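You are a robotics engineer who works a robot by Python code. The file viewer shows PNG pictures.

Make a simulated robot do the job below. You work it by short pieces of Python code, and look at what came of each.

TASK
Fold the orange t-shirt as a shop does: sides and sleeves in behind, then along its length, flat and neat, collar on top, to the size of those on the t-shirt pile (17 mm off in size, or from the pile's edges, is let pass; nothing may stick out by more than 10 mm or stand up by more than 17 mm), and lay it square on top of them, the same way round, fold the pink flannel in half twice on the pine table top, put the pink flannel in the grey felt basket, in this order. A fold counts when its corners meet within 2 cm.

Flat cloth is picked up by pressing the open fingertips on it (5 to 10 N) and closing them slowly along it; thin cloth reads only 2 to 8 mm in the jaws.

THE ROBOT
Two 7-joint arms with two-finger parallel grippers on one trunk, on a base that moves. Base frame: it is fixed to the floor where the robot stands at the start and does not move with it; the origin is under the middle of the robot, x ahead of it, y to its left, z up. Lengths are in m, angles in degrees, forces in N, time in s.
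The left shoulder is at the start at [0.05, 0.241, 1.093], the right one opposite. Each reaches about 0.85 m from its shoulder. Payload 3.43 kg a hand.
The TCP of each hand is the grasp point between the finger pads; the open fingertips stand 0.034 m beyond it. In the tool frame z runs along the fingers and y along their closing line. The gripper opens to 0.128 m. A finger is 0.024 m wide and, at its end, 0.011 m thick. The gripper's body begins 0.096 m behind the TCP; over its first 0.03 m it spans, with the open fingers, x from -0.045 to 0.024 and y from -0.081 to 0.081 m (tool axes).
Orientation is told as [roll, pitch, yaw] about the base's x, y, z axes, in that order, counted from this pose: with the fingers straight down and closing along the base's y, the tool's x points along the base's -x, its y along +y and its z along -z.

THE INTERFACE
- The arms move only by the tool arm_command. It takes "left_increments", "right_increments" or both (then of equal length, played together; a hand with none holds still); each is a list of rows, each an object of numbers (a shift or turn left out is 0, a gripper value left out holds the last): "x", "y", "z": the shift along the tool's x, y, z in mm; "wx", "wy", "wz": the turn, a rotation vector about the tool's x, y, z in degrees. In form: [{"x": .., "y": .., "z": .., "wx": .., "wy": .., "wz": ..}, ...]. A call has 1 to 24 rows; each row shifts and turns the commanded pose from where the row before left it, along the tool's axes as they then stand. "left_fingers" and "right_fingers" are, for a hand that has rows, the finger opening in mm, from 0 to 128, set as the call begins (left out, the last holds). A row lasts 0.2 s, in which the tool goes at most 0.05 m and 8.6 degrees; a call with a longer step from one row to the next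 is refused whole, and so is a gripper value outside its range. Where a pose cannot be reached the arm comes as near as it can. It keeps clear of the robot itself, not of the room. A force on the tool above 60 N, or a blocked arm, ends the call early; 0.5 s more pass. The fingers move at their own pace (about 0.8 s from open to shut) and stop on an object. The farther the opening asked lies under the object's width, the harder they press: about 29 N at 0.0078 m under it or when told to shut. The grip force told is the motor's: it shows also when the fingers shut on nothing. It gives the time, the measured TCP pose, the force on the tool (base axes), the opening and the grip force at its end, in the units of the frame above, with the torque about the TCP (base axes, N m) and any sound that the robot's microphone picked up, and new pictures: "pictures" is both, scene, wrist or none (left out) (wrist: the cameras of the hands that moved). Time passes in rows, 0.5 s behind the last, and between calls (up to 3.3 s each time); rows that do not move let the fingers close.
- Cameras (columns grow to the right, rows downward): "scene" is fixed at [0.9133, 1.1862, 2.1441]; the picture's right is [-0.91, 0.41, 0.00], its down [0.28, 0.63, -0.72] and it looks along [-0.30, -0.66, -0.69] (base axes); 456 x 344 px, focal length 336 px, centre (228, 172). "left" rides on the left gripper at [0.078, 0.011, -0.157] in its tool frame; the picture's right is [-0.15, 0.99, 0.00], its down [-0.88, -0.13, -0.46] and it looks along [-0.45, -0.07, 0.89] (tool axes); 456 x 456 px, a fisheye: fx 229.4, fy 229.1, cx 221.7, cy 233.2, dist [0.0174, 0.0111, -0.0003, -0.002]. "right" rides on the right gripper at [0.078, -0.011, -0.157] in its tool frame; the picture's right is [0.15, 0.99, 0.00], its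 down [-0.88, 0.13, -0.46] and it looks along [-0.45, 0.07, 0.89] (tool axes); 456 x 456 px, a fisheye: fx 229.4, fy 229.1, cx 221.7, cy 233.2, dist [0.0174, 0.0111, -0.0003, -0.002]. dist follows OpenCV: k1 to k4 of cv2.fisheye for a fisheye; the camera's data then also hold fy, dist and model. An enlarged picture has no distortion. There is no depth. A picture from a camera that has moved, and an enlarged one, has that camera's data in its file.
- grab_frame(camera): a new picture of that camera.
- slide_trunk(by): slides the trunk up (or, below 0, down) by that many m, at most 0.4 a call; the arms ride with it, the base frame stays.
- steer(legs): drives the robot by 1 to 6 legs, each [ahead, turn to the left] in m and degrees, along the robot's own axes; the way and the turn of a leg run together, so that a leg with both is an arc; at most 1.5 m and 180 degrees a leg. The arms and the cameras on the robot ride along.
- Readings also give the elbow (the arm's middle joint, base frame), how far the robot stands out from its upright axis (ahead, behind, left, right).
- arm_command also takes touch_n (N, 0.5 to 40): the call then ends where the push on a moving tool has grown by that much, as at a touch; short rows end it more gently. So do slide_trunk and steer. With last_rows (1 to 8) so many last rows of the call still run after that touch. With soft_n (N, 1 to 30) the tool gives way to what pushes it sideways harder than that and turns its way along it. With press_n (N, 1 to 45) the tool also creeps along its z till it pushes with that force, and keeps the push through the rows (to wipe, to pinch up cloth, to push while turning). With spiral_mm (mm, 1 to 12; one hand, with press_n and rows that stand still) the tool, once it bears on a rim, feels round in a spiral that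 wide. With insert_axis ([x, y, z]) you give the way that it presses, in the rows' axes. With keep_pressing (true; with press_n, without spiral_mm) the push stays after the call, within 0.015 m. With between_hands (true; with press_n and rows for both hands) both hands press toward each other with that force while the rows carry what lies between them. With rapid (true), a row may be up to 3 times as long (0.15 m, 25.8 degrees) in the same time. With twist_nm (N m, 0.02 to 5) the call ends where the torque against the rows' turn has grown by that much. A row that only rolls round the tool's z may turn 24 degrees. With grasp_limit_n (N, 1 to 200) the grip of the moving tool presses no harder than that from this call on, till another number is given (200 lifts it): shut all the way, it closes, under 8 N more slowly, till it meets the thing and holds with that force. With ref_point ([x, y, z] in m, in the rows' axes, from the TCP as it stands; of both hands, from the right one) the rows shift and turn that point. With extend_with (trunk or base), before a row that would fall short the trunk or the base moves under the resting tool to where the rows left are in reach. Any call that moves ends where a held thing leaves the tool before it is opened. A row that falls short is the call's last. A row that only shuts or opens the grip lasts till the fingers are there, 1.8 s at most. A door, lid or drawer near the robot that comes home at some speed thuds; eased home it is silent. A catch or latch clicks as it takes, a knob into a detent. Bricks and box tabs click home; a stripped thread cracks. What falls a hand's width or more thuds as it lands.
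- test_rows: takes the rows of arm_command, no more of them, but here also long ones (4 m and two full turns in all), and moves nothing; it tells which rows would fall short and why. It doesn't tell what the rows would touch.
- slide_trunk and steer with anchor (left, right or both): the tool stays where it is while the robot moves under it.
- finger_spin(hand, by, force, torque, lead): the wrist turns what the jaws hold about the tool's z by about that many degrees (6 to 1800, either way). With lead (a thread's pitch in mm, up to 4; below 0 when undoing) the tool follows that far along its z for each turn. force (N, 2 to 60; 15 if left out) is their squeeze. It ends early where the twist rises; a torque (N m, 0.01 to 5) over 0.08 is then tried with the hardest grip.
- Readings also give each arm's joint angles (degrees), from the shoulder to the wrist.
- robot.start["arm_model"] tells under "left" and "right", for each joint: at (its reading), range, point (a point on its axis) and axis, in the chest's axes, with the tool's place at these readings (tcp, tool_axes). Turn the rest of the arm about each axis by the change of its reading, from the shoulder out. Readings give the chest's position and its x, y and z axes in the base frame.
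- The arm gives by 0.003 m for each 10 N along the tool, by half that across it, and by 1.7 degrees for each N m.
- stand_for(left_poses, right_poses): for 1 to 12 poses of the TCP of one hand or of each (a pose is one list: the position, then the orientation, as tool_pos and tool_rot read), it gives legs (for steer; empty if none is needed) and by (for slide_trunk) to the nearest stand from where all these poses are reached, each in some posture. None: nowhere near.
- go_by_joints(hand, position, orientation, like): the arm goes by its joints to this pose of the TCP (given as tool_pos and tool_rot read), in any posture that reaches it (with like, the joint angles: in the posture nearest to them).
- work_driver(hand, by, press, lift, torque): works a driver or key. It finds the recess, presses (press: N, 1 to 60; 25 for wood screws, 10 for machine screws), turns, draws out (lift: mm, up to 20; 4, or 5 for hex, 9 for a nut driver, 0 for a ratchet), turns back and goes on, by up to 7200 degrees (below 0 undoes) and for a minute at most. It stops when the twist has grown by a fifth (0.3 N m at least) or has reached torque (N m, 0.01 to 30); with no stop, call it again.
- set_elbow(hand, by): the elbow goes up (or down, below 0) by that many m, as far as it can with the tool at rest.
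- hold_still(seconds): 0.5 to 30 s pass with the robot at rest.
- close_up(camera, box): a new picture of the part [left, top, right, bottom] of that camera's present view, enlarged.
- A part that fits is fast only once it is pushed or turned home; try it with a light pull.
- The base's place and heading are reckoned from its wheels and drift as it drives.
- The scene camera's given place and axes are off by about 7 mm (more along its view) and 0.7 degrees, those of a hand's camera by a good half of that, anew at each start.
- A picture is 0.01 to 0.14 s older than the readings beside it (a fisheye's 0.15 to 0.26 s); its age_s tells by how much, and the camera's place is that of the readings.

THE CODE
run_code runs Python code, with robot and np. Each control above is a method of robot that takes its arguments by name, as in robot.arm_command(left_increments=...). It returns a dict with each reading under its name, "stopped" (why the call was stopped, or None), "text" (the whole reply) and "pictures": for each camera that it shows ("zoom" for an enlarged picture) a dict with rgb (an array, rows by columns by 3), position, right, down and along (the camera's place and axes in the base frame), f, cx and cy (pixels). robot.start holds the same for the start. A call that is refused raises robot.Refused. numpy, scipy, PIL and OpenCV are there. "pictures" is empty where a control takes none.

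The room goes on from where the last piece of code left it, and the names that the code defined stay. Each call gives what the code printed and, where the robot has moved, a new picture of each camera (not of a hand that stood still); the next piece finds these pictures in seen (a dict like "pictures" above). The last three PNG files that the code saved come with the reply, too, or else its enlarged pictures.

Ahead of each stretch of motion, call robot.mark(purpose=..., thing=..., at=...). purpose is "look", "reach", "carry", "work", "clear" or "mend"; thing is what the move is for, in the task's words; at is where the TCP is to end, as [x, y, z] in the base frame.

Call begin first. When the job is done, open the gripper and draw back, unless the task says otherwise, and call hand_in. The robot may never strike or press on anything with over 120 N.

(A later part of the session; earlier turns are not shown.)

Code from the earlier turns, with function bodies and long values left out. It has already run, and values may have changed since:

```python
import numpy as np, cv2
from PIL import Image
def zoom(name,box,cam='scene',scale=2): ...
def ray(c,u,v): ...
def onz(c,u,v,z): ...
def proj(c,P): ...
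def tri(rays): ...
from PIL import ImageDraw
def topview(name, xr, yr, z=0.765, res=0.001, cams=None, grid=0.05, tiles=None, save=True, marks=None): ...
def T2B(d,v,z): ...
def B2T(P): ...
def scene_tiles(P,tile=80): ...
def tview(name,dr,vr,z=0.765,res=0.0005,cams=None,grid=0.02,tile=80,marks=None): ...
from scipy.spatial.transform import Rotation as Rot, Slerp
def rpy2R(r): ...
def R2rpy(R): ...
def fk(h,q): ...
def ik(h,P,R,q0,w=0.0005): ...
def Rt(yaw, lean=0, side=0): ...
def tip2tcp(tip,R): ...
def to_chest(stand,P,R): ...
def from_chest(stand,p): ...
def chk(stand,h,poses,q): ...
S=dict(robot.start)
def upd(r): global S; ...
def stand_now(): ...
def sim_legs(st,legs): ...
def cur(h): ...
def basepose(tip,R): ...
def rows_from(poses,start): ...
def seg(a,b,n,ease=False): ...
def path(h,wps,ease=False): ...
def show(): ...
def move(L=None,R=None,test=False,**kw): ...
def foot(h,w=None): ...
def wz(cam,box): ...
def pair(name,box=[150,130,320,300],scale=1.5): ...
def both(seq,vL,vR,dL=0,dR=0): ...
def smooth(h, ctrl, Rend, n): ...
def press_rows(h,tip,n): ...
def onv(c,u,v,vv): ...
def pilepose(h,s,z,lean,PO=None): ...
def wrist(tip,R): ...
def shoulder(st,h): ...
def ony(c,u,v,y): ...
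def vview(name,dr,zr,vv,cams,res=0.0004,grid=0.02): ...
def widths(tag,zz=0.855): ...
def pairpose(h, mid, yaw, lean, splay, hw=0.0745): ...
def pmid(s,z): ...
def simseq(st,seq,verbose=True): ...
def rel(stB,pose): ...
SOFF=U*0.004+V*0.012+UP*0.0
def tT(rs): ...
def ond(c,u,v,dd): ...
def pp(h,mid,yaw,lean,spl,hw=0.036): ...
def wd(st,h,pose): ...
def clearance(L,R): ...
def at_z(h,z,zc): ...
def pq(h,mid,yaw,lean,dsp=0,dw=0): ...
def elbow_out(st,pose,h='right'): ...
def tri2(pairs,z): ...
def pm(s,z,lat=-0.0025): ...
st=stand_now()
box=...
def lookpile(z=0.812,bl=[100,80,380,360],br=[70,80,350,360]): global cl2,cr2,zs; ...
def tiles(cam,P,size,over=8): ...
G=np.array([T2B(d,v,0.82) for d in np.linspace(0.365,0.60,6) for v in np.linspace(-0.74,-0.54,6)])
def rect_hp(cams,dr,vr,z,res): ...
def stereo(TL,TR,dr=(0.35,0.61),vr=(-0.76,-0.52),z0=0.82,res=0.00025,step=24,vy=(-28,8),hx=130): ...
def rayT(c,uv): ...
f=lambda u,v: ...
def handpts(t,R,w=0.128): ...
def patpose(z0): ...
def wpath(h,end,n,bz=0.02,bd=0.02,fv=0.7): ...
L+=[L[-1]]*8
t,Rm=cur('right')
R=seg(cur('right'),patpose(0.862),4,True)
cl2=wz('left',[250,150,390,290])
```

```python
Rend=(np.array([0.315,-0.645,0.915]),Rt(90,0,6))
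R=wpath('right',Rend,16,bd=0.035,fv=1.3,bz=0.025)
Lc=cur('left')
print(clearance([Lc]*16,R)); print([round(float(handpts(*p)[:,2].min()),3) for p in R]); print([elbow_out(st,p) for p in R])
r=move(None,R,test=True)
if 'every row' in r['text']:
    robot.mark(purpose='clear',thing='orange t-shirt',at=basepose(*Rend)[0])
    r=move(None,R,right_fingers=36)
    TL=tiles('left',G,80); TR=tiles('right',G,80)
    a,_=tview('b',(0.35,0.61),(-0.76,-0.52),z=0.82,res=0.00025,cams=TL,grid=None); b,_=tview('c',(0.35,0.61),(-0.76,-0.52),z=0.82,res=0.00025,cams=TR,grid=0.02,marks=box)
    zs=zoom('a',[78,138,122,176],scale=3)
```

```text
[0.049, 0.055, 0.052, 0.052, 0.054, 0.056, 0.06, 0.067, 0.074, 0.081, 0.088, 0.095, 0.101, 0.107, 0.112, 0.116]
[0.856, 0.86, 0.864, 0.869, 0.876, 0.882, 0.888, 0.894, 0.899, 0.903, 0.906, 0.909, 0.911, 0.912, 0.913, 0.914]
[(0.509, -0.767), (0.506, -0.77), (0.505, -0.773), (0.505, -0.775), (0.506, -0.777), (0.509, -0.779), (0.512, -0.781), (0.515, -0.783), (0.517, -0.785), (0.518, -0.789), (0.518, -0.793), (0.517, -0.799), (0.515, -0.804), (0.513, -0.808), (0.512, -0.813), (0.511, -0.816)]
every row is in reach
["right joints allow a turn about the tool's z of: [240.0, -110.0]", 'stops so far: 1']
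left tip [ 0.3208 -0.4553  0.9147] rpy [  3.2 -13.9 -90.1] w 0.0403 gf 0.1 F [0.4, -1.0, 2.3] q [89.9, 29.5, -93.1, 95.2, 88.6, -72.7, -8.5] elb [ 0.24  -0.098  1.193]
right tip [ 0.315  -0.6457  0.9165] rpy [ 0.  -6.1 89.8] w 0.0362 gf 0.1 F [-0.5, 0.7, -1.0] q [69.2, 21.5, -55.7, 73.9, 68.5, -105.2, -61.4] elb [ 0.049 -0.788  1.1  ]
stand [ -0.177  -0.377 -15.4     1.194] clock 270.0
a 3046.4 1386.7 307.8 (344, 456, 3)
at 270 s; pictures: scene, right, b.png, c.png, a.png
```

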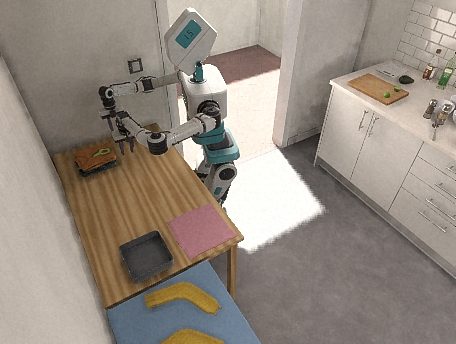

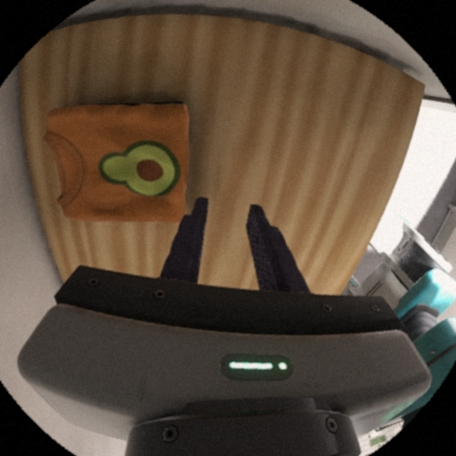

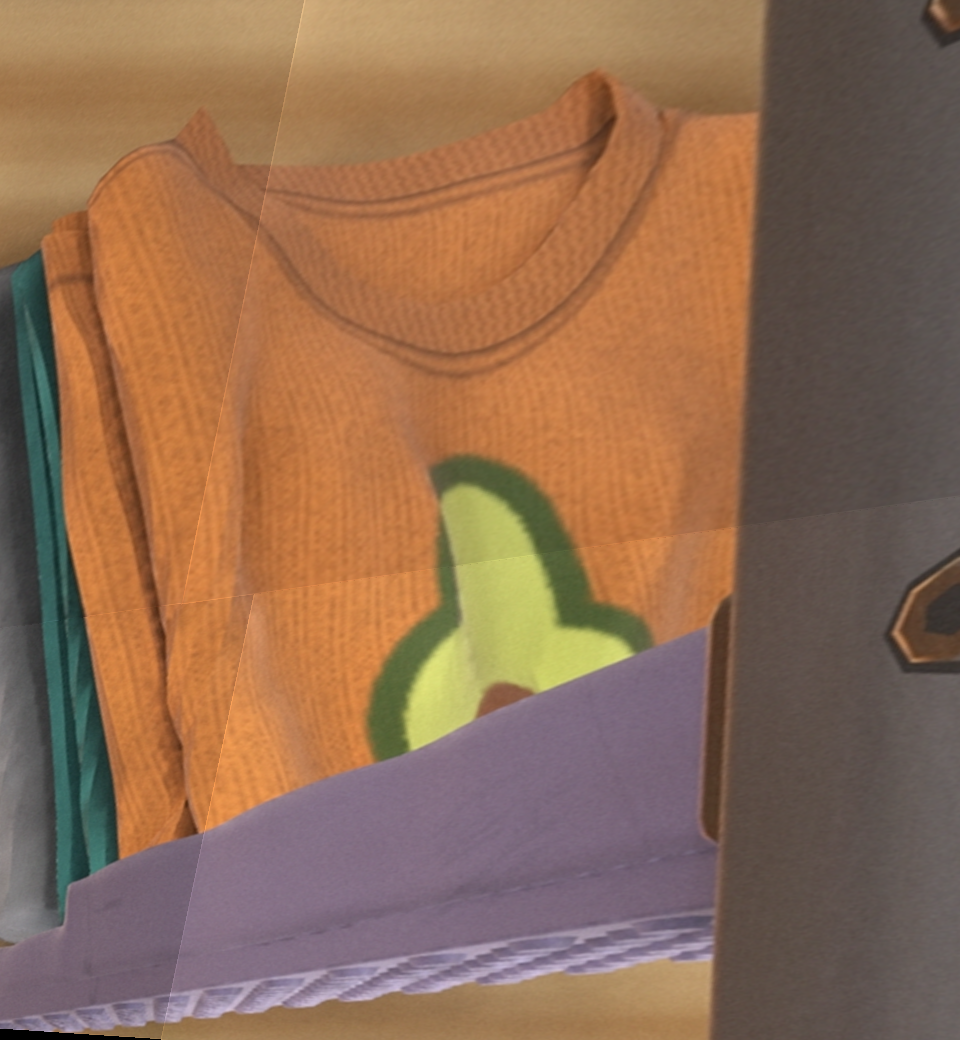

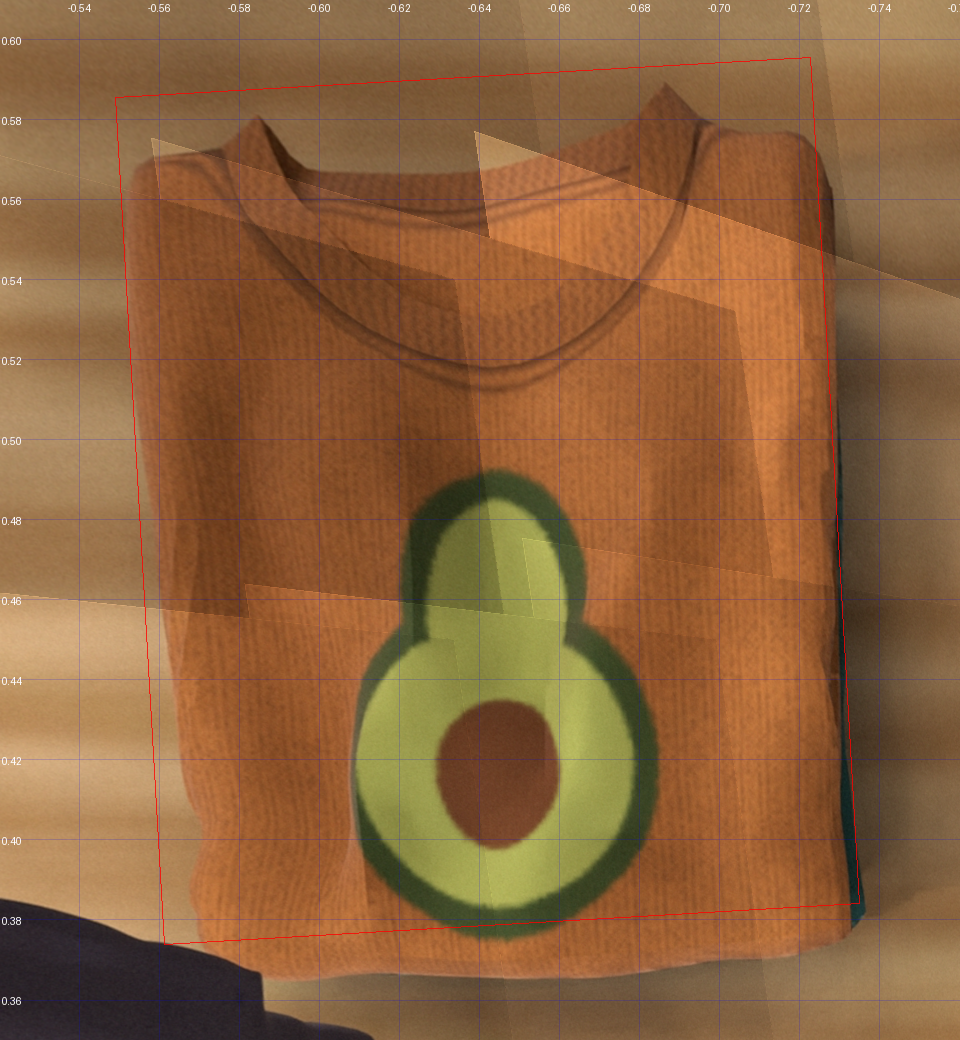

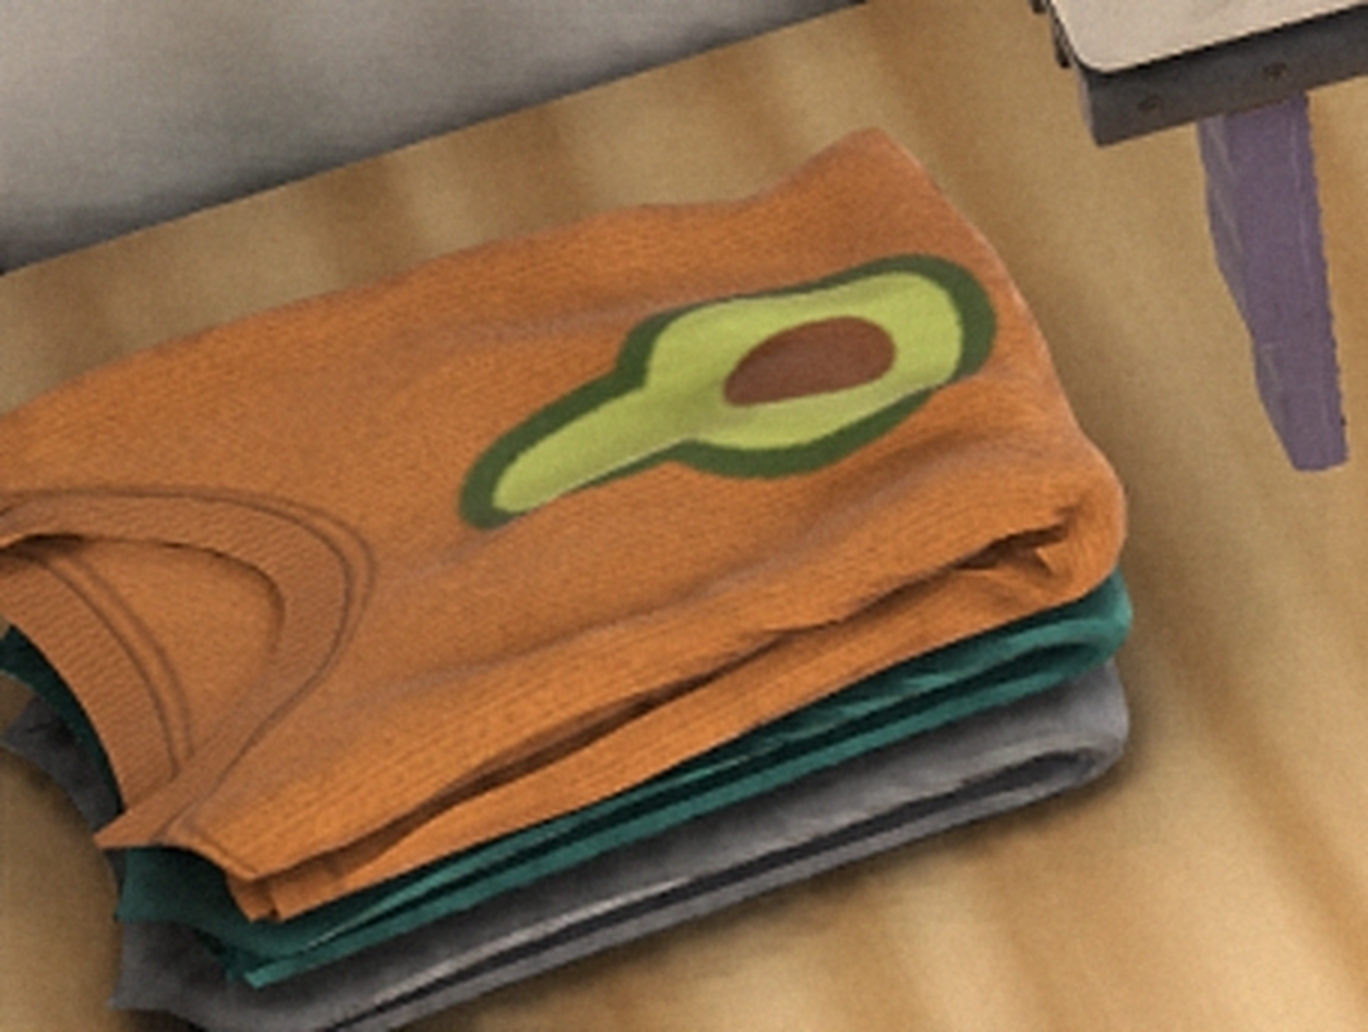

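```python
ST=stereo(TL,TR,vy=(-5,28),hx=150)
good=ST[:,2]>0.6; sel=good&(abs(ST[:,0]-500)<200)&(ST[:,1]<650)
pf=np.polyfit(ST[sel,1],ST[sel,4],1); print(pf)
im=Image.fromarray(a); d=ImageDraw.Draw(im)
for o in ST:
    if o[2]>0.45 and abs(o[4]-np.polyval(pf,o[1]))<7: d.text((o[0]-6,o[1]-5),'%d'%round((o[8]-0.8)*1000),fill=(0,0,0) if o[2]>0.58 else (255,255,255))
im.save('a.png')
```

```text
[6.02983480e-03 1.33304107e+01]
at 270 s; pictures: a.png
```

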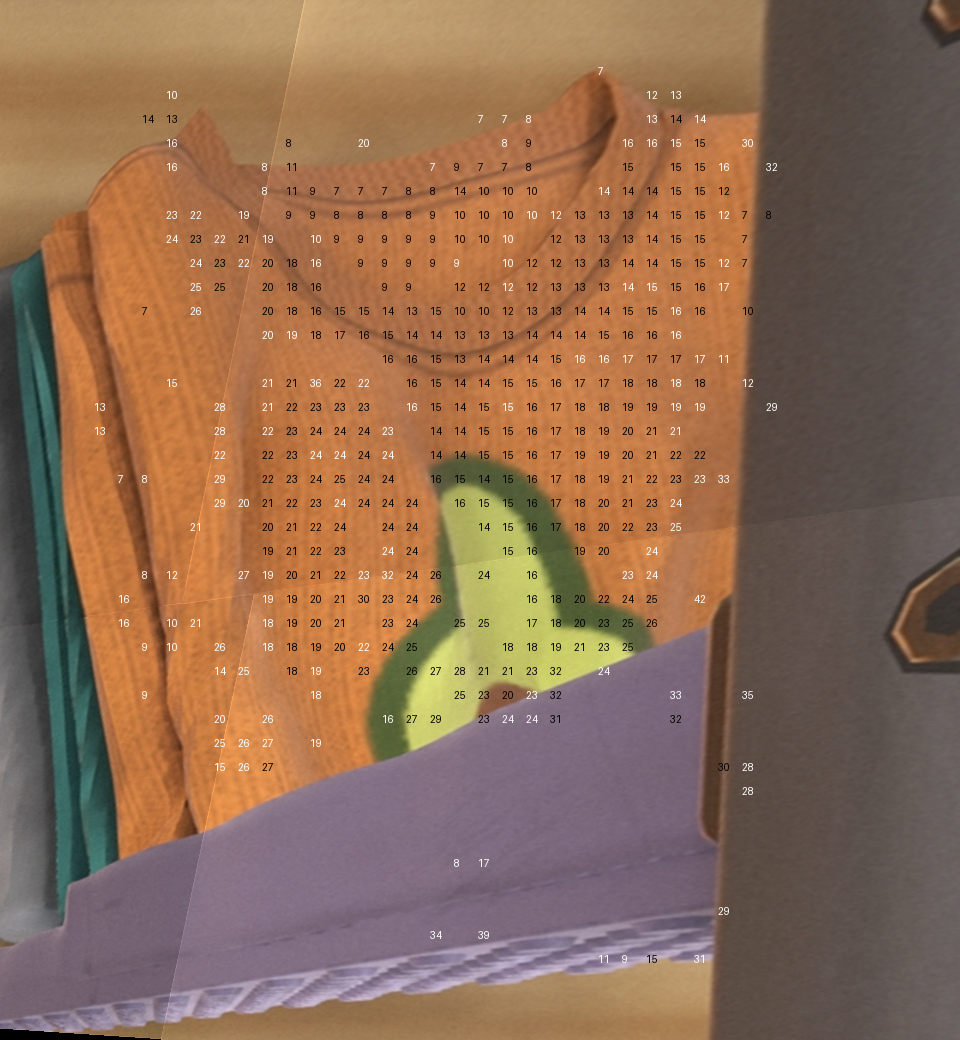

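```python
raw,cams=tview('a',(-0.04,0.60),(-0.10,0.36),z=0.762,res=0.0006)
z=zoom('b',[160,150,280,300],scale=2)
im=Image.open('b.png'); d=ImageDraw.Draw(im)
st=stand_now()
for zc in(0.1,0.45,0.6):
    for a_ in(0,0.1,0.2,0.3):
        P=T2B(*from_chest((st[0],st[1],st[2],0),np.array([a_,0.17,zc]))); q=proj(z,P)[0]*2
        d.ellipse([q[0]-3,q[1]-3,q[0]+3,q[1]+3],fill='red'); d.text((q[0]+4,q[1]-5),'%.1f,%.2f'%(a_,zc),fill='yellow')
im.save('b.png')
print(SOFF)
```

```text
b 771.8 246.3 50.5 (344, 456, 3)
[0.00252939 0.01239364 0.        ]
at 270 s; pictures: a.png, b.png
```

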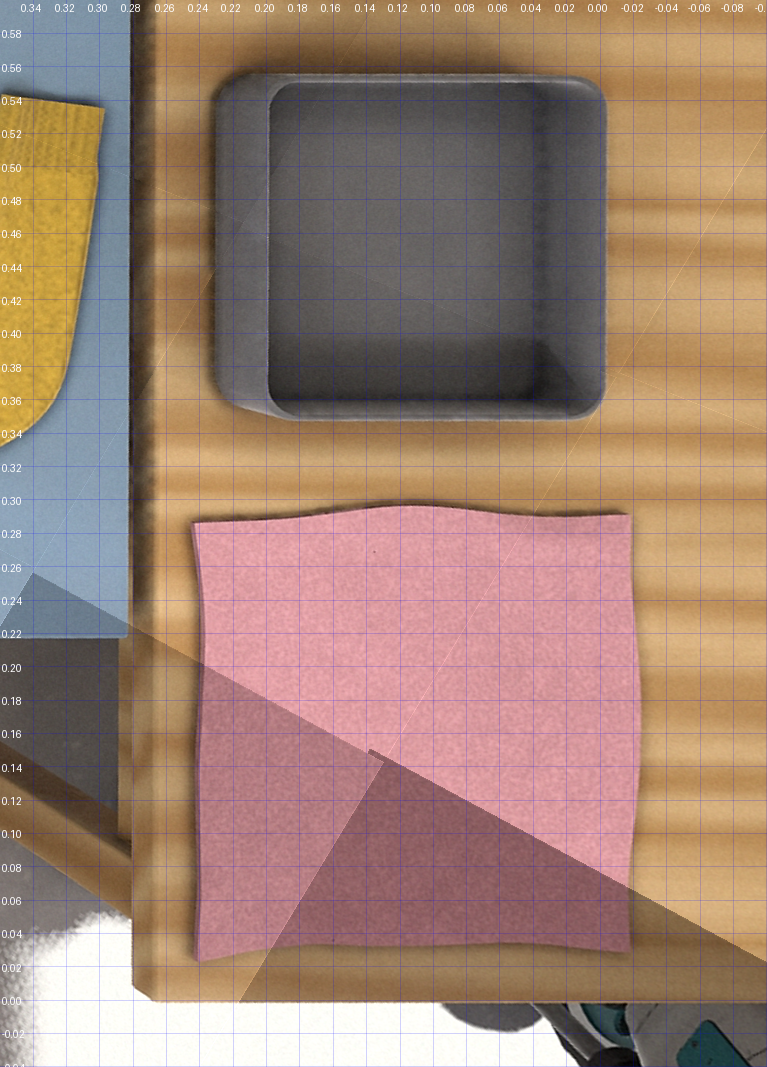

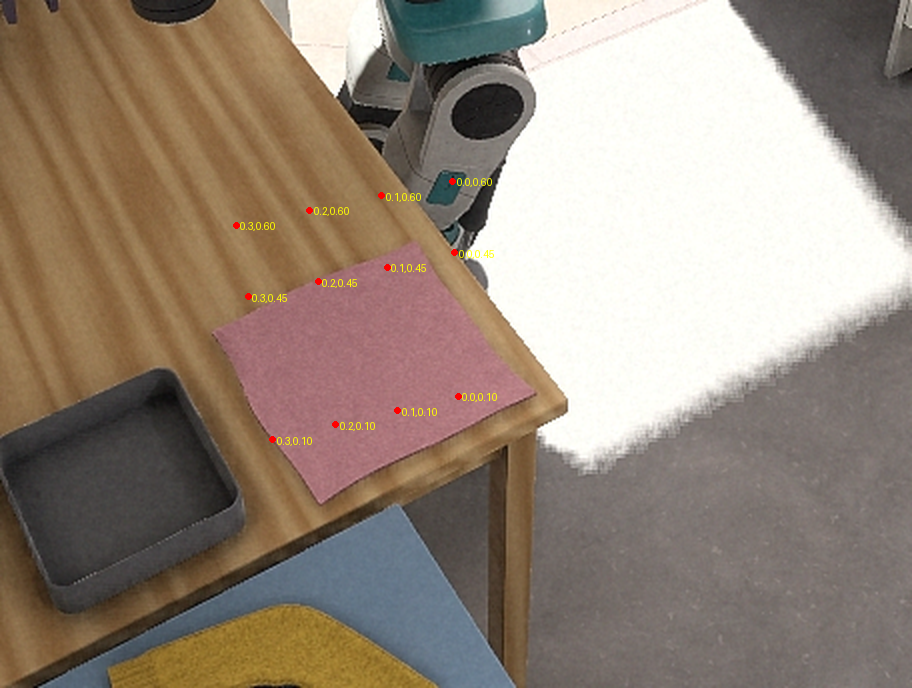

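```python
from scipy.optimize import fsolve
st=stand_now(); goal=np.array([-0.275,0.05,8])
def mk_legs(x): return [[x[0],12],[0,78],[x[1],x[2]]]
x=fsolve(lambda x:(sim_legs(st,mk_legs(x))[-1]-goal)*[1,1,0.01],[-0.35,0.5,-60]); legs=[[round(float(a),3),round(float(b),1)] for a,b in mk_legs(x)]; print(legs)
tr=sim_legs(st,legs); print(np.round(tr[::15],2),np.round(tr[-1],3))
eR=to_chest(st,B2T(np.array(S['right_elbow'])),np.eye(3))[0]; print('right elbow min v',min(from_chest((*p,1.194),eR)[1] for p in tr),'leg dist',min(np.hypot(p[0]-0.025,p[1]-0.2) for p in tr))
robot.mark(purpose='reach',thing='pink flannel',at=basepose(np.array([0.06,0.23,0.763]),Rt(-90))[0])
r=upd(robot.steer(legs=legs)); print(r['stopped']); show()
cl=wz('left',[30,30,426,426]); cr=wz('right',[30,30,426,426])
tview('b',(-0.02,0.36),(-0.08,0.30),z=0.762,res=0.0005,cams=[cl]); tview('c',(-0.02,0.36),(-0.08,0.30),z=0.762,res=0.0005,cams=[cr])
```

```text
[[-0.499, 12.0], [0.0, 78.0], [0.555, -66.6]]
[[ -0.19  -0.37 -15.16]
 [ -0.33  -0.34 -11.56]
 [ -0.48  -0.31  -7.96]
 [ -0.63  -0.3   -4.36]
 [ -0.67  -0.3   13.76]
 [ -0.67  -0.3   37.16]
 [ -0.67  -0.3   60.56]
 [ -0.65  -0.23  66.61]
 [ -0.56  -0.09  46.63]
 [ -0.42   0.    26.65]] [-0.275  0.05   8.   ]
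right elbow min v -0.7846061154991939 leg dist 0.3350310867064119
None
left tip [0.1993 0.1771 0.9148] rpy [  3.2 -13.9 -65.8] w 0.0403 gf 0.1 F [1.1, 0.3, 1.0] q [89.8, 29.4, -93.0, 95.1, 88.6, -72.8, -8.5] elb [-0.022  0.47   1.192]
right tip [0.2726 0.0025 0.9163] rpy [  0.3  -6.2 114.2] w 0.0362 gf 0.0 F [-0.4, -0.2, 0.9] q [69.3, 21.1, -55.7, 73.1, 68.5, -105.4, -61.8] elb [ 0.09  -0.235  1.101]
stand [-0.288  0.044  8.9    1.194] clock 279.4
at 279 s; pictures: scene, right, left, b.png, c.png
```

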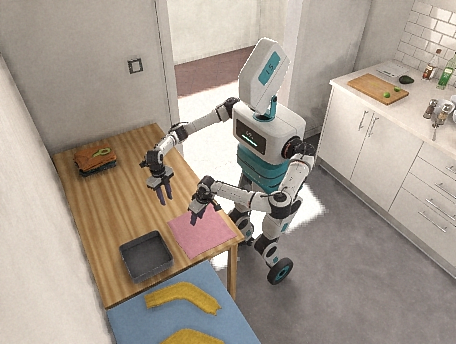

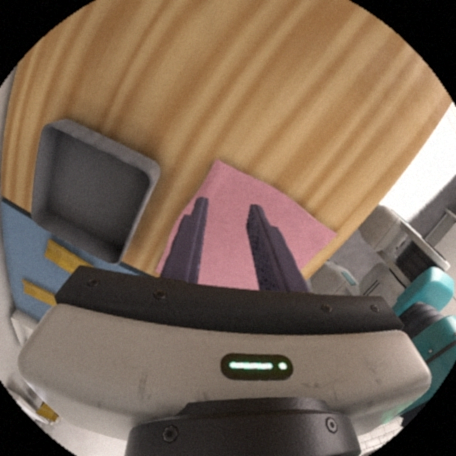

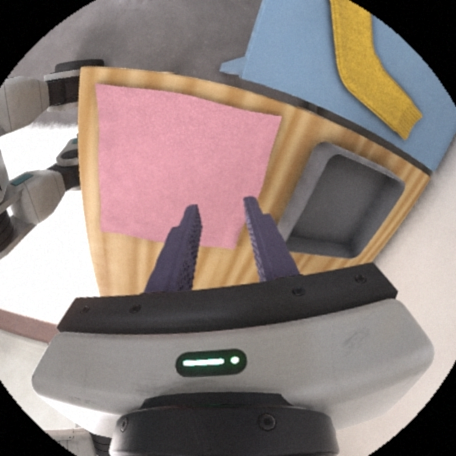

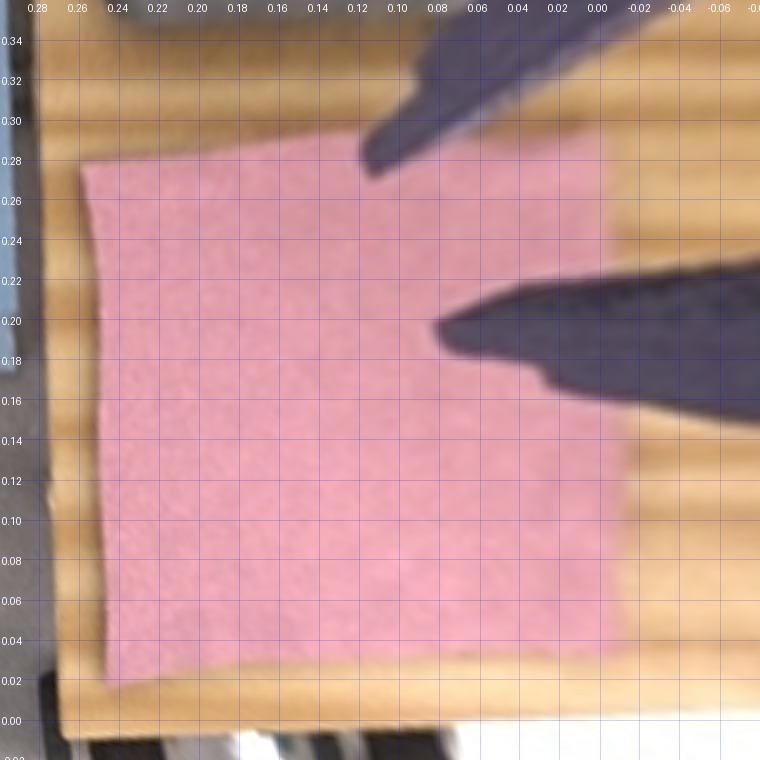

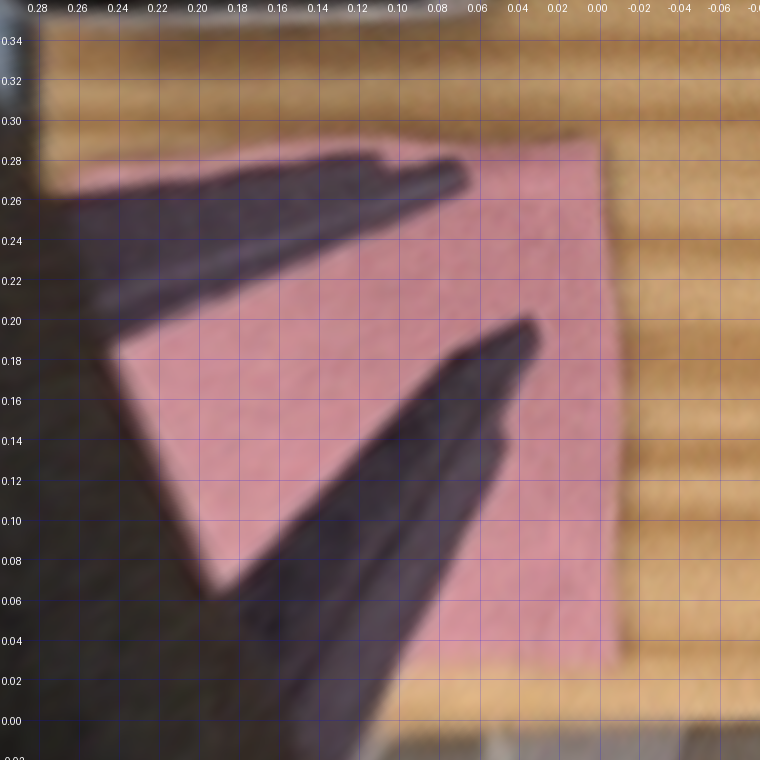

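```python
FY=2.4
pL=np.array([0.0465,0.2245,0.0]); pR=np.array([0.054,0.012,0.0])
RfL=Rt(-90+FY); RfR=Rt(90+FY)
L=smooth('left',[(0.12,0.21,0.90),pL+[0,0,0.86],pL+[0,0,0.80]],RfL,10)
R=smooth('right',[(0.16,0.005,0.90),pR+[0,0,0.86],pR+[0,0,0.80]],RfR,10)
r=move(L+[(pL+[0,0,0.762],RfL)],R+[(pR+[0,0,0.762],RfR)],test=True)
if 'every row' in r['text']:
    r=move(L,R,left_fingers=36,right_fingers=36)
    cl=wz('left',[130,100,330,300]); cr=wz('right',[130,100,330,300]); mk=foot('left')+foot('right')
    tview('b',(-0.02,0.14),(0.12,0.30),z=0.762,res=0.00025,cams=[cl],marks=mk); tview('c',(-0.02,0.14),(-0.06,0.12),z=0.762,res=0.00025,cams=[cr],marks=mk)
```

```text
every row is in reach
["left joints allow a turn about the tool's z of: [160.0, -190.0]", "right joints allow a turn about the tool's z of: [180.0, -180.0]", 'stops so far: 1']
left tip [0.0471 0.2246 0.8   ] rpy [  0.1  -0.1 -87.6] w 0.0364 gf 0.1 F [0.2, -0.1, 0.7] q [82.7, 36.1, -106.4, 117.1, 74.8, -74.4, -12.6] elb [-0.047  0.498  1.155]
right tip [0.0545 0.0119 0.8   ] rpy [ 0.1 -0.1 92.6] w 0.0362 gf 0.0 F [-1.3, -0.4, 1.0] q [54.1, 30.4, -77.0, 118.8, 60.1, -98.5, -1.2] elb [ 0.045 -0.287  1.035]
stand [-0.287  0.044  8.9    1.194] clock 281.8
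at 282 s; pictures: scene, right, left, b.png, c.png
```

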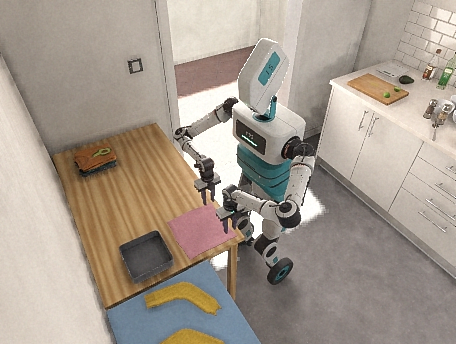

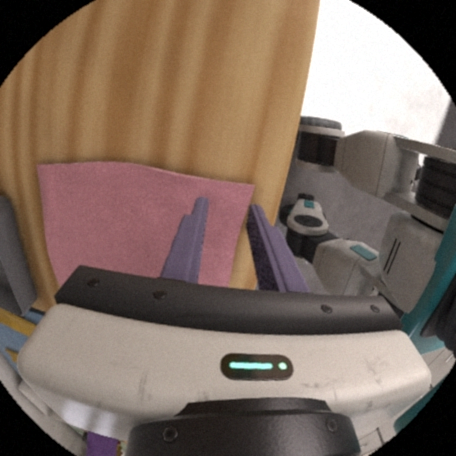

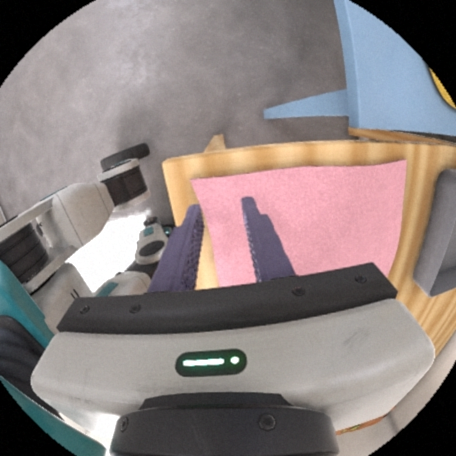

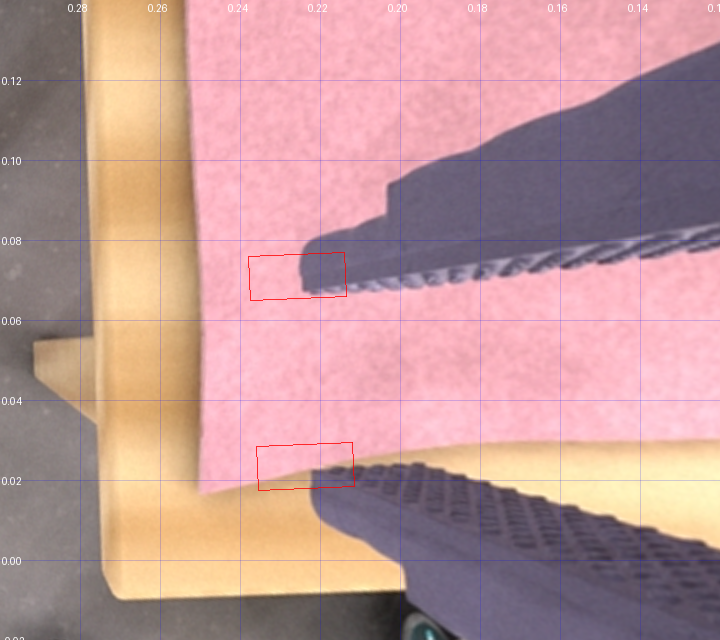

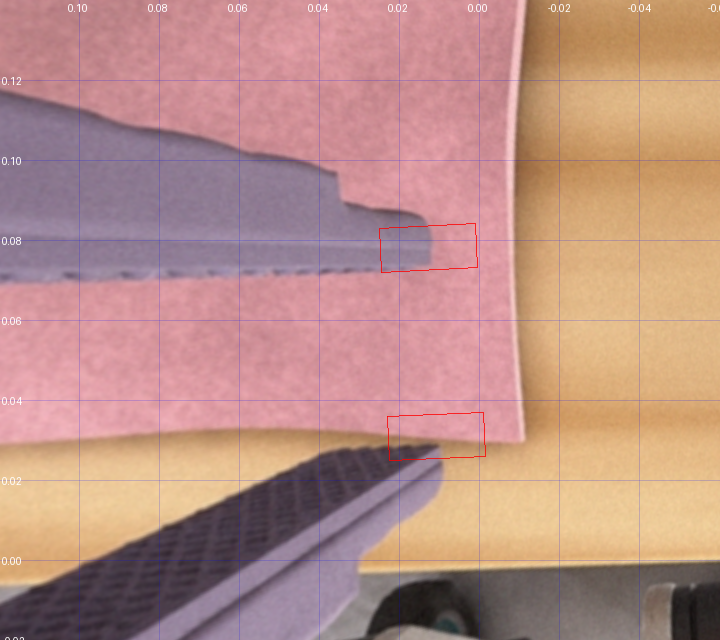

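```python
pL=np.array([0.0485,0.2265,0.0]); pR=np.array([0.057,0.012,0.0])
r=move(path('left',[(pL+[0,0,0.769],RfL,3)],True),path('right',[(pR+[0,0,0.769],RfR,3)],True))
r=upd(robot.arm_command(left_increments=press_rows('left',pL+[0,0,0.764],9),right_increments=press_rows('right',pR+[0,0,0.764],9),press_n=7)); show(); print(r['stopped'],S['left_contact_force'],S['right_contact_force'])
if min(S['left_contact_force'][2],S['right_contact_force'][2])>4.5:
    robot.mark(purpose='work',thing='pink flannel',at=basepose(np.array([0.24,0.235,0.775]),RfL)[0])
    r=upd(robot.arm_command(left_increments=[dict(x=0)]*8,right_increments=[dict(x=0)]*8,press_n=7,left_fingers=0,right_fingers=0,grasp_limit_n=7.5)); show()
pair('a',[150,130,320,300])
raw,cams=tview('b',(-0.04,0.36),(-0.08,0.30),z=0.762,res=0.0006)
```

```text
["left joints allow a turn about the tool's z of: [160.0, -210.0]", "right joints allow a turn about the tool's z of: [190.0, -180.0]", 'stops so far: 1']
left tip [0.0482 0.2261 0.769 ] rpy [ -0.3   0.2 -87.6] w 0.0364 gf 0.1 F [1.0, 0.5, 2.9] q [79.3, 34.9, -108.1, 113.6, 71.7, -72.2, -13.5] elb [-0.045  0.492  1.138]
right tip [0.0571 0.0116 0.769 ] rpy [ 0.1 -0.1 92.1] w 0.0362 gf 0.1 F [-0.8, -0.5, -0.4] q [51.6, 30.5, -79.1, 115.5, 56.4, -94.8, -2.8] elb [ 0.037 -0.288  1.024]
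stand [-0.287  0.044  8.9    1.194] clock 282.9
left tip [0.0485 0.2267 0.7637] rpy [ -0.2   0.2 -87.6] w 0.0364 gf 0.0 F [0.8, -0.7, 6.8] q [78.6, 34.8, -108.3, 113.1, 70.9, -71.7, -13.6] elb [-0.046  0.492  1.135]
right tip [0.0574 0.0116 0.7634] rpy [-0.1 -0.1 92.1] w 0.0362 gf 0.1 F [-0.8, -1.8, 7.3] q [51.1, 30.4, -79.5, 114.9, 55.5, -94.1, -3.1] elb [ 0.035 -0.288  1.022]
stand [-0.287  0.044  8.9    1.194] clock 284.8
None [0.8, -0.7, 6.8] [-0.8, -1.8, 7.3]
left tip [0.0491 0.2265 0.7637] rpy [  0.1   0.2 -87.9] w 0.0052 gf 9.0 F [-1.1, -0.1, 5.7] q [78.5, 34.8, -108.3, 113.2, 70.6, -71.7, -13.7] elb [-0.046  0.493  1.135]
right tip [0.0575 0.0124 0.7634] rpy [-0.4 -0.1 92.3] w 0.0056 gf 8.9 F [-1.0, 0.1, 7.2] q [51.0, 30.3, -79.6, 115.1, 55.1, -94.1, -3.0] elb [ 0.035 -0.288  1.022]
stand [-0.287  0.044  8.9    1.194] clock 289.1
at 289 s; pictures: scene, right, left, a.png, b.png
```

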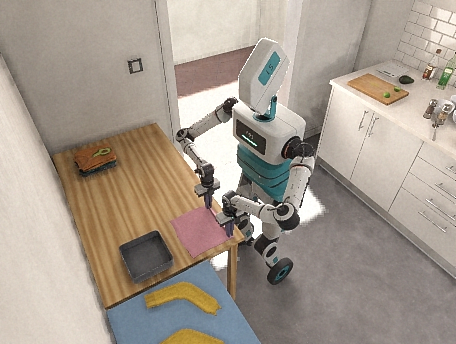

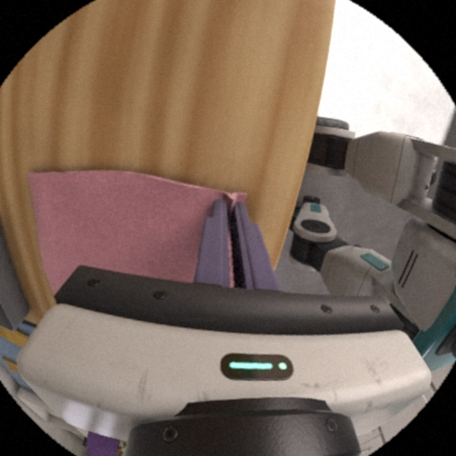

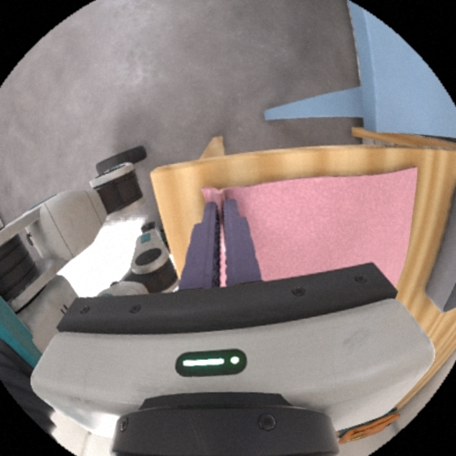

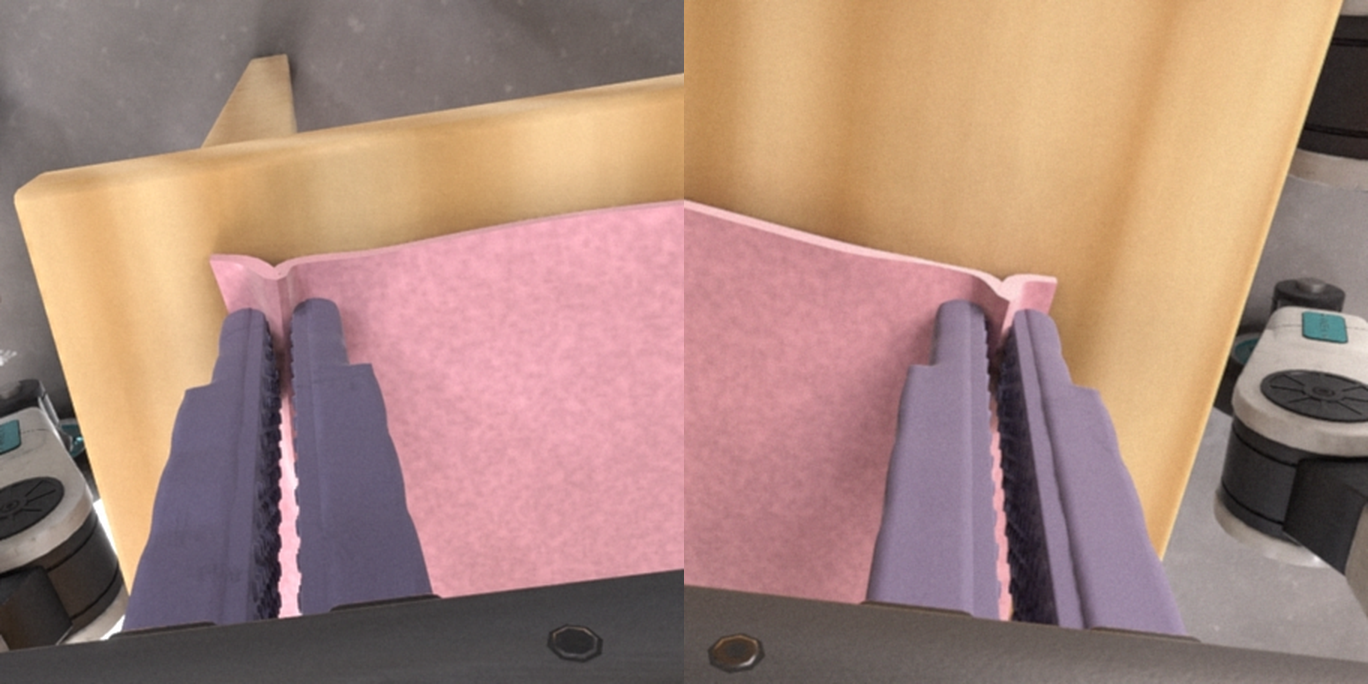

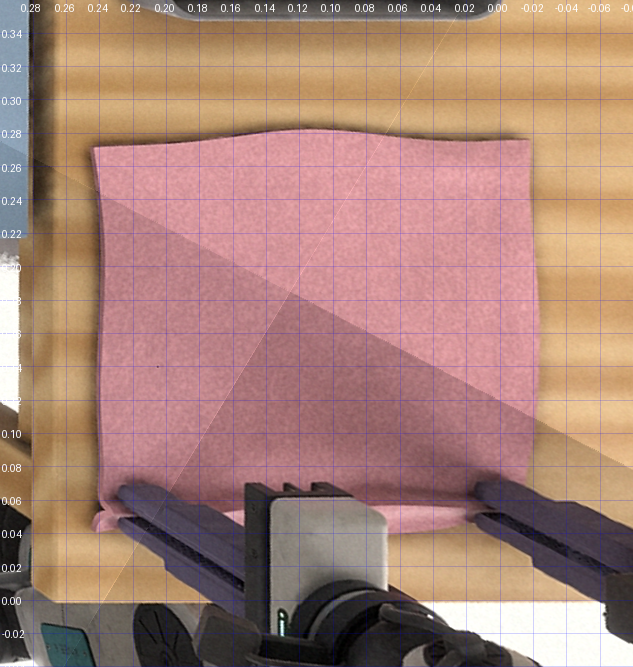

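```python
tL,_=cur('left'); tR,_=cur('right')
eL=np.array([0.215,0.2355,0]); eR=np.array([0.228,0.0215,0])
prof=[(0,0.7645,0),(0.01,0.769,0),(0.05,0.779,0),(0.12,0.793,-1),(0.21,0.808,-2),(0.31,0.822,-3),(0.42,0.833,-5),(0.53,0.837,-7),(0.64,0.831,-9),(0.74,0.819,-11),(0.83,0.806,-12),(0.91,0.794,-13),(0.97,0.784,-14),(1.0,0.779,-14)]
def arc(t0,e,yaw):
    out=[]
    for s,z,l in prof:
        p=t0*(1-s)+e*s; p[2]=z; out.append((p,Rot.from_euler('z',FY,degrees=True).as_matrix()@Rt(yaw,l)))
    return out
L=arc(tL,eL,-90); R=arc(tR,eR,90)
r=move(L,R,test=True)
if 'every row' in r['text']:
    r=move(L,R,grasp_limit_n=25)
    pair('a',[130,110,340,320])
    cl=wz('left',[90,80,370,360]); cr=wz('right',[90,80,370,360]); mk=foot('left')+foot('right')
    tview('b',(0.10,0.32),(0.10,0.30),z=0.764,res=0.0003,cams=[cl],marks=mk); tview('c',(0.10,0.32),(-0.05,0.15),z=0.764,res=0.0003,cams=[cr],marks=mk)
```

```text
every row is in reach
["left joints allow a turn about the tool's z of: [110.0, -230.0]", "right joints allow a turn about the tool's z of: [220.0, -130.0]", 'stops so far: 1']
left tip [0.2142 0.2363 0.776 ] rpy [-14.2  -0.1 -87.3] w 0.0043 gf 29.4 F [-1.1, 0.5, 2.5] q [77.1, 7.4, -98.7, 43.6, 95.9, -85.8, -60.2] elb [0.018 0.359 1.123]
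right tip [0.2275 0.0211 0.7756] rpy [14.3  0.1 92.2] w 0.0041 gf 28.9 F [-1.9, 1.9, 0.4] q [64.6, 12.2, -71.4, 54.6, 72.8, -95.6, -43.7] elb [ 0.083 -0.187  1.069]
stand [-0.287  0.044  8.9    1.195] clock 292.4
at 292 s; pictures: scene, right, left, a.png, b.png, c.png
```

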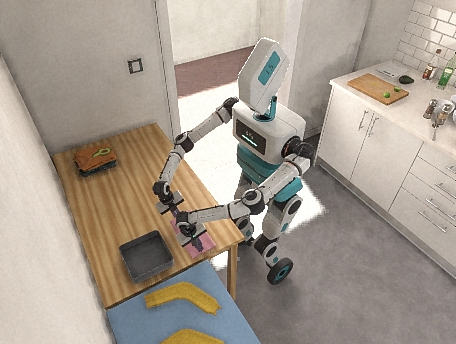

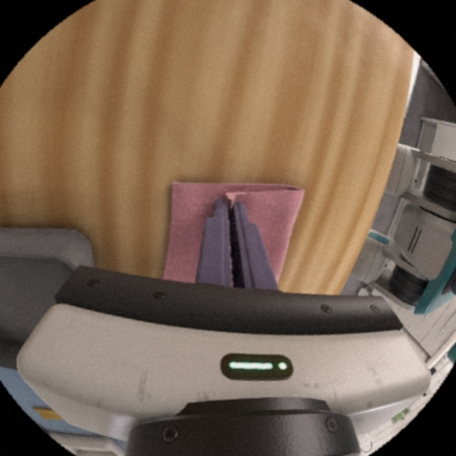

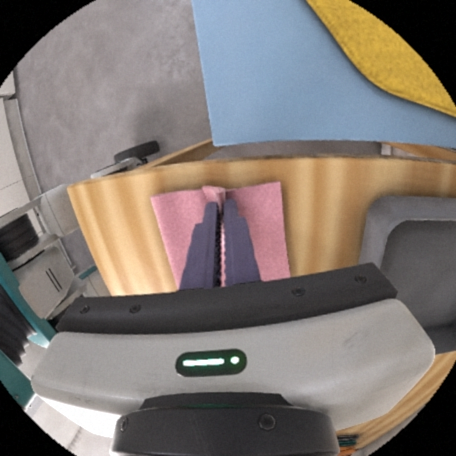

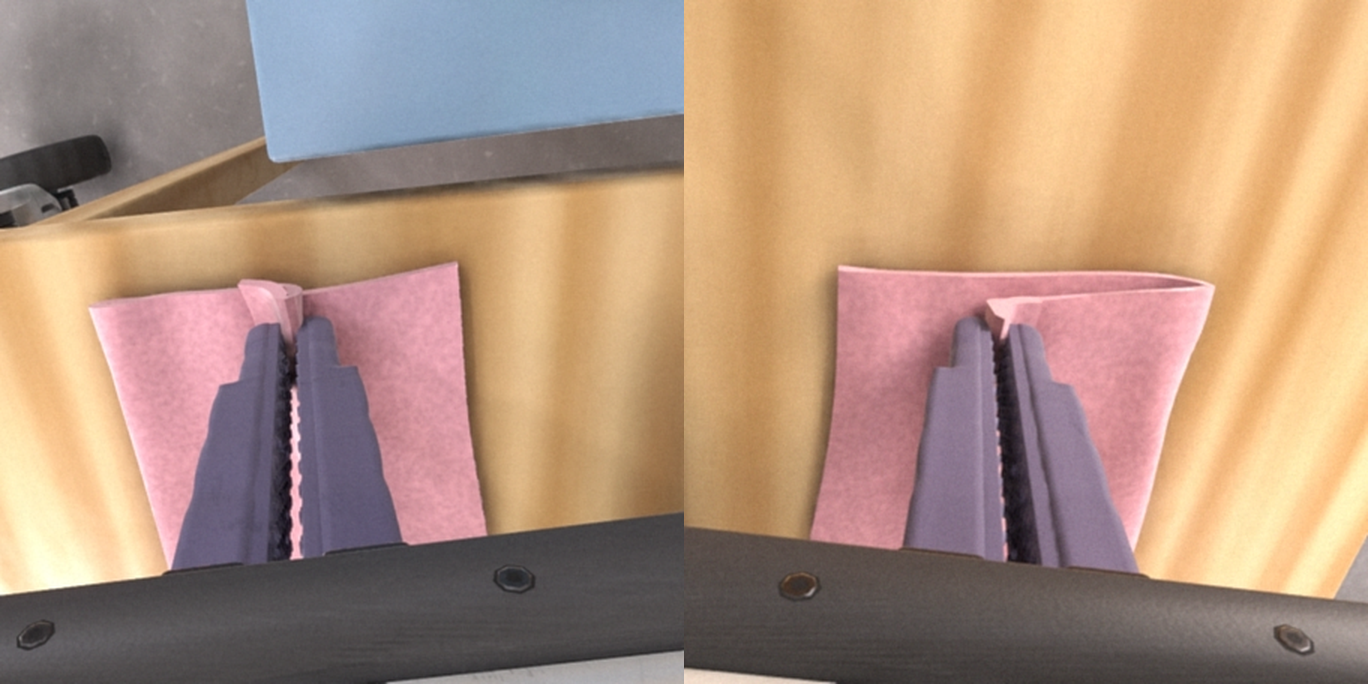

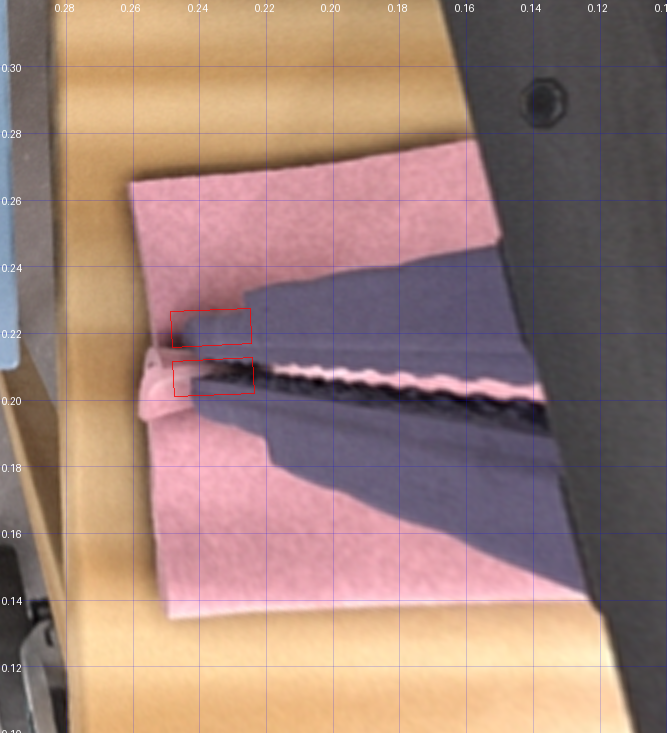

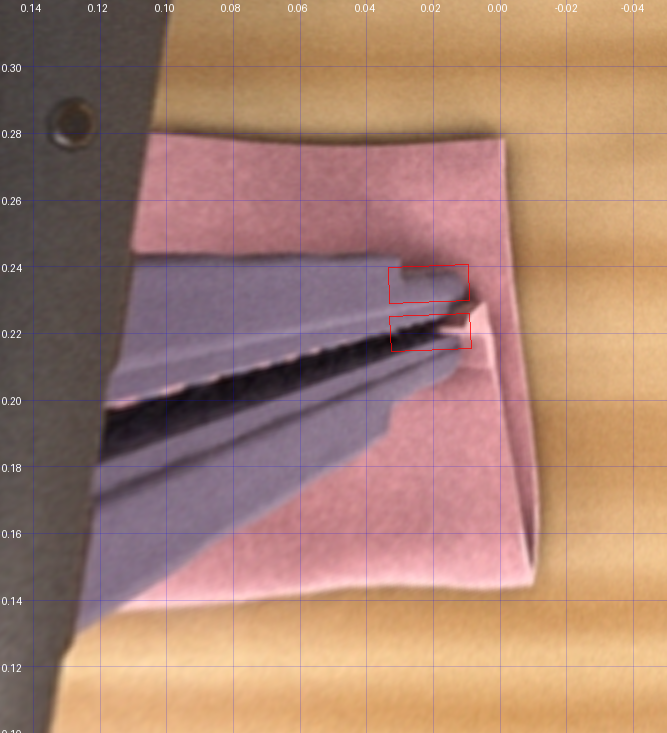

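```python
tL,RL=cur('left'); tR,RR=cur('right'); e=np.array([np.cos(np.radians(FY)),np.sin(np.radians(FY)),0])
r=move(seg((tL,RL),(tL+e*0.001,RL),2),seg((tR,RR),(tR+e*0.006+[0,-0.001,0],RR),2))
tL,_=cur('left'); tR,_=cur('right')
pr=[(0.0,0.001,-14),(0.002,0.003,-14),(0.005,0.005,-14),(0.010,0.007,-13),(0.017,0.010,-11),(0.025,0.014,-9),(0.033,0.021,-6),(0.039,0.036,-3),(0.042,0.058,0),(0.042,0.08,2)]
Rz=Rot.from_euler('z',FY,degrees=True).as_matrix()
L=[(tL+e*a_+[0,0,z],Rz@Rt(-90,l)) for a_,z,l in pr]; R=[(tR+e*a_+[0,0,z],Rz@Rt(90,l)) for a_,z,l in pr]
r=move(L,R,test=True)
robot.mark(purpose='clear',thing='pink flannel',at=basepose(*L[-1])[0])
r=move(L,R,left_fingers=44,right_fingers=44)
cl=wz('left',[90,60,370,340]); cr=wz('right',[90,60,370,340])
tview('b',(0.10,0.32),(0.08,0.30),z=0.765,res=0.0003,cams=[cl]); tview('c',(0.10,0.32),(-0.05,0.17),z=0.765,res=0.0003,cams=[cr])
z=zoom('a',[160,195,230,265],scale=2)
```

```text
["left joints allow a turn about the tool's z of: [110.0, -230.0]", "right joints allow a turn about the tool's z of: [220.0, -120.0]", 'stops so far: 1']
left tip [0.2155 0.2363 0.7763] rpy [-14.1  -0.1 -87.3] w 0.0043 gf 29.2 F [-0.6, -0.5, 2.5] q [77.1, 7.2, -98.6, 43.1, 95.8, -85.9, -60.4] elb [0.018 0.358 1.123]
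right tip [0.2337 0.0211 0.7753] rpy [14.2  0.1 92.2] w 0.0041 gf 29.0 F [-2.2, 0.7, -1.1] q [65.2, 11.3, -71.3, 52.1, 72.7, -95.3, -45.2] elb [ 0.084 -0.182  1.072]
stand [-0.287  0.044  8.9    1.195] clock 293.2
every row is in reach
["left joints allow a turn about the tool's z of: [120.0, -220.0]", "right joints allow a turn about the tool's z of: [220.0, -140.0]", 'stops so far: 1']
left tip [0.2578 0.2389 0.8557] rpy [  2.    0.  -87.7] w 0.0443 gf 0.0 F [-0.7, -0.3, 0.0] q [87.1, 17.5, -98.6, 66.4, 89.9, -78.7, -47.5] elb [0.01  0.413 1.176]
right tip [0.2755 0.0223 0.8546] rpy [-2.   0.2 92.5] w 0.0441 gf 0.0 F [-1.2, 1.0, 0.0] q [70.8, 19.1, -71.3, 72.5, 67.2, -94.6, -34.4] elb [ 0.093 -0.222  1.102]
stand [-0.287  0.044  8.9    1.195] clock 295.7
a 1653.8 390.2 -113.0 (344, 456, 3)
at 296 s; pictures: scene, right, left, b.png, c.png, a.png
```

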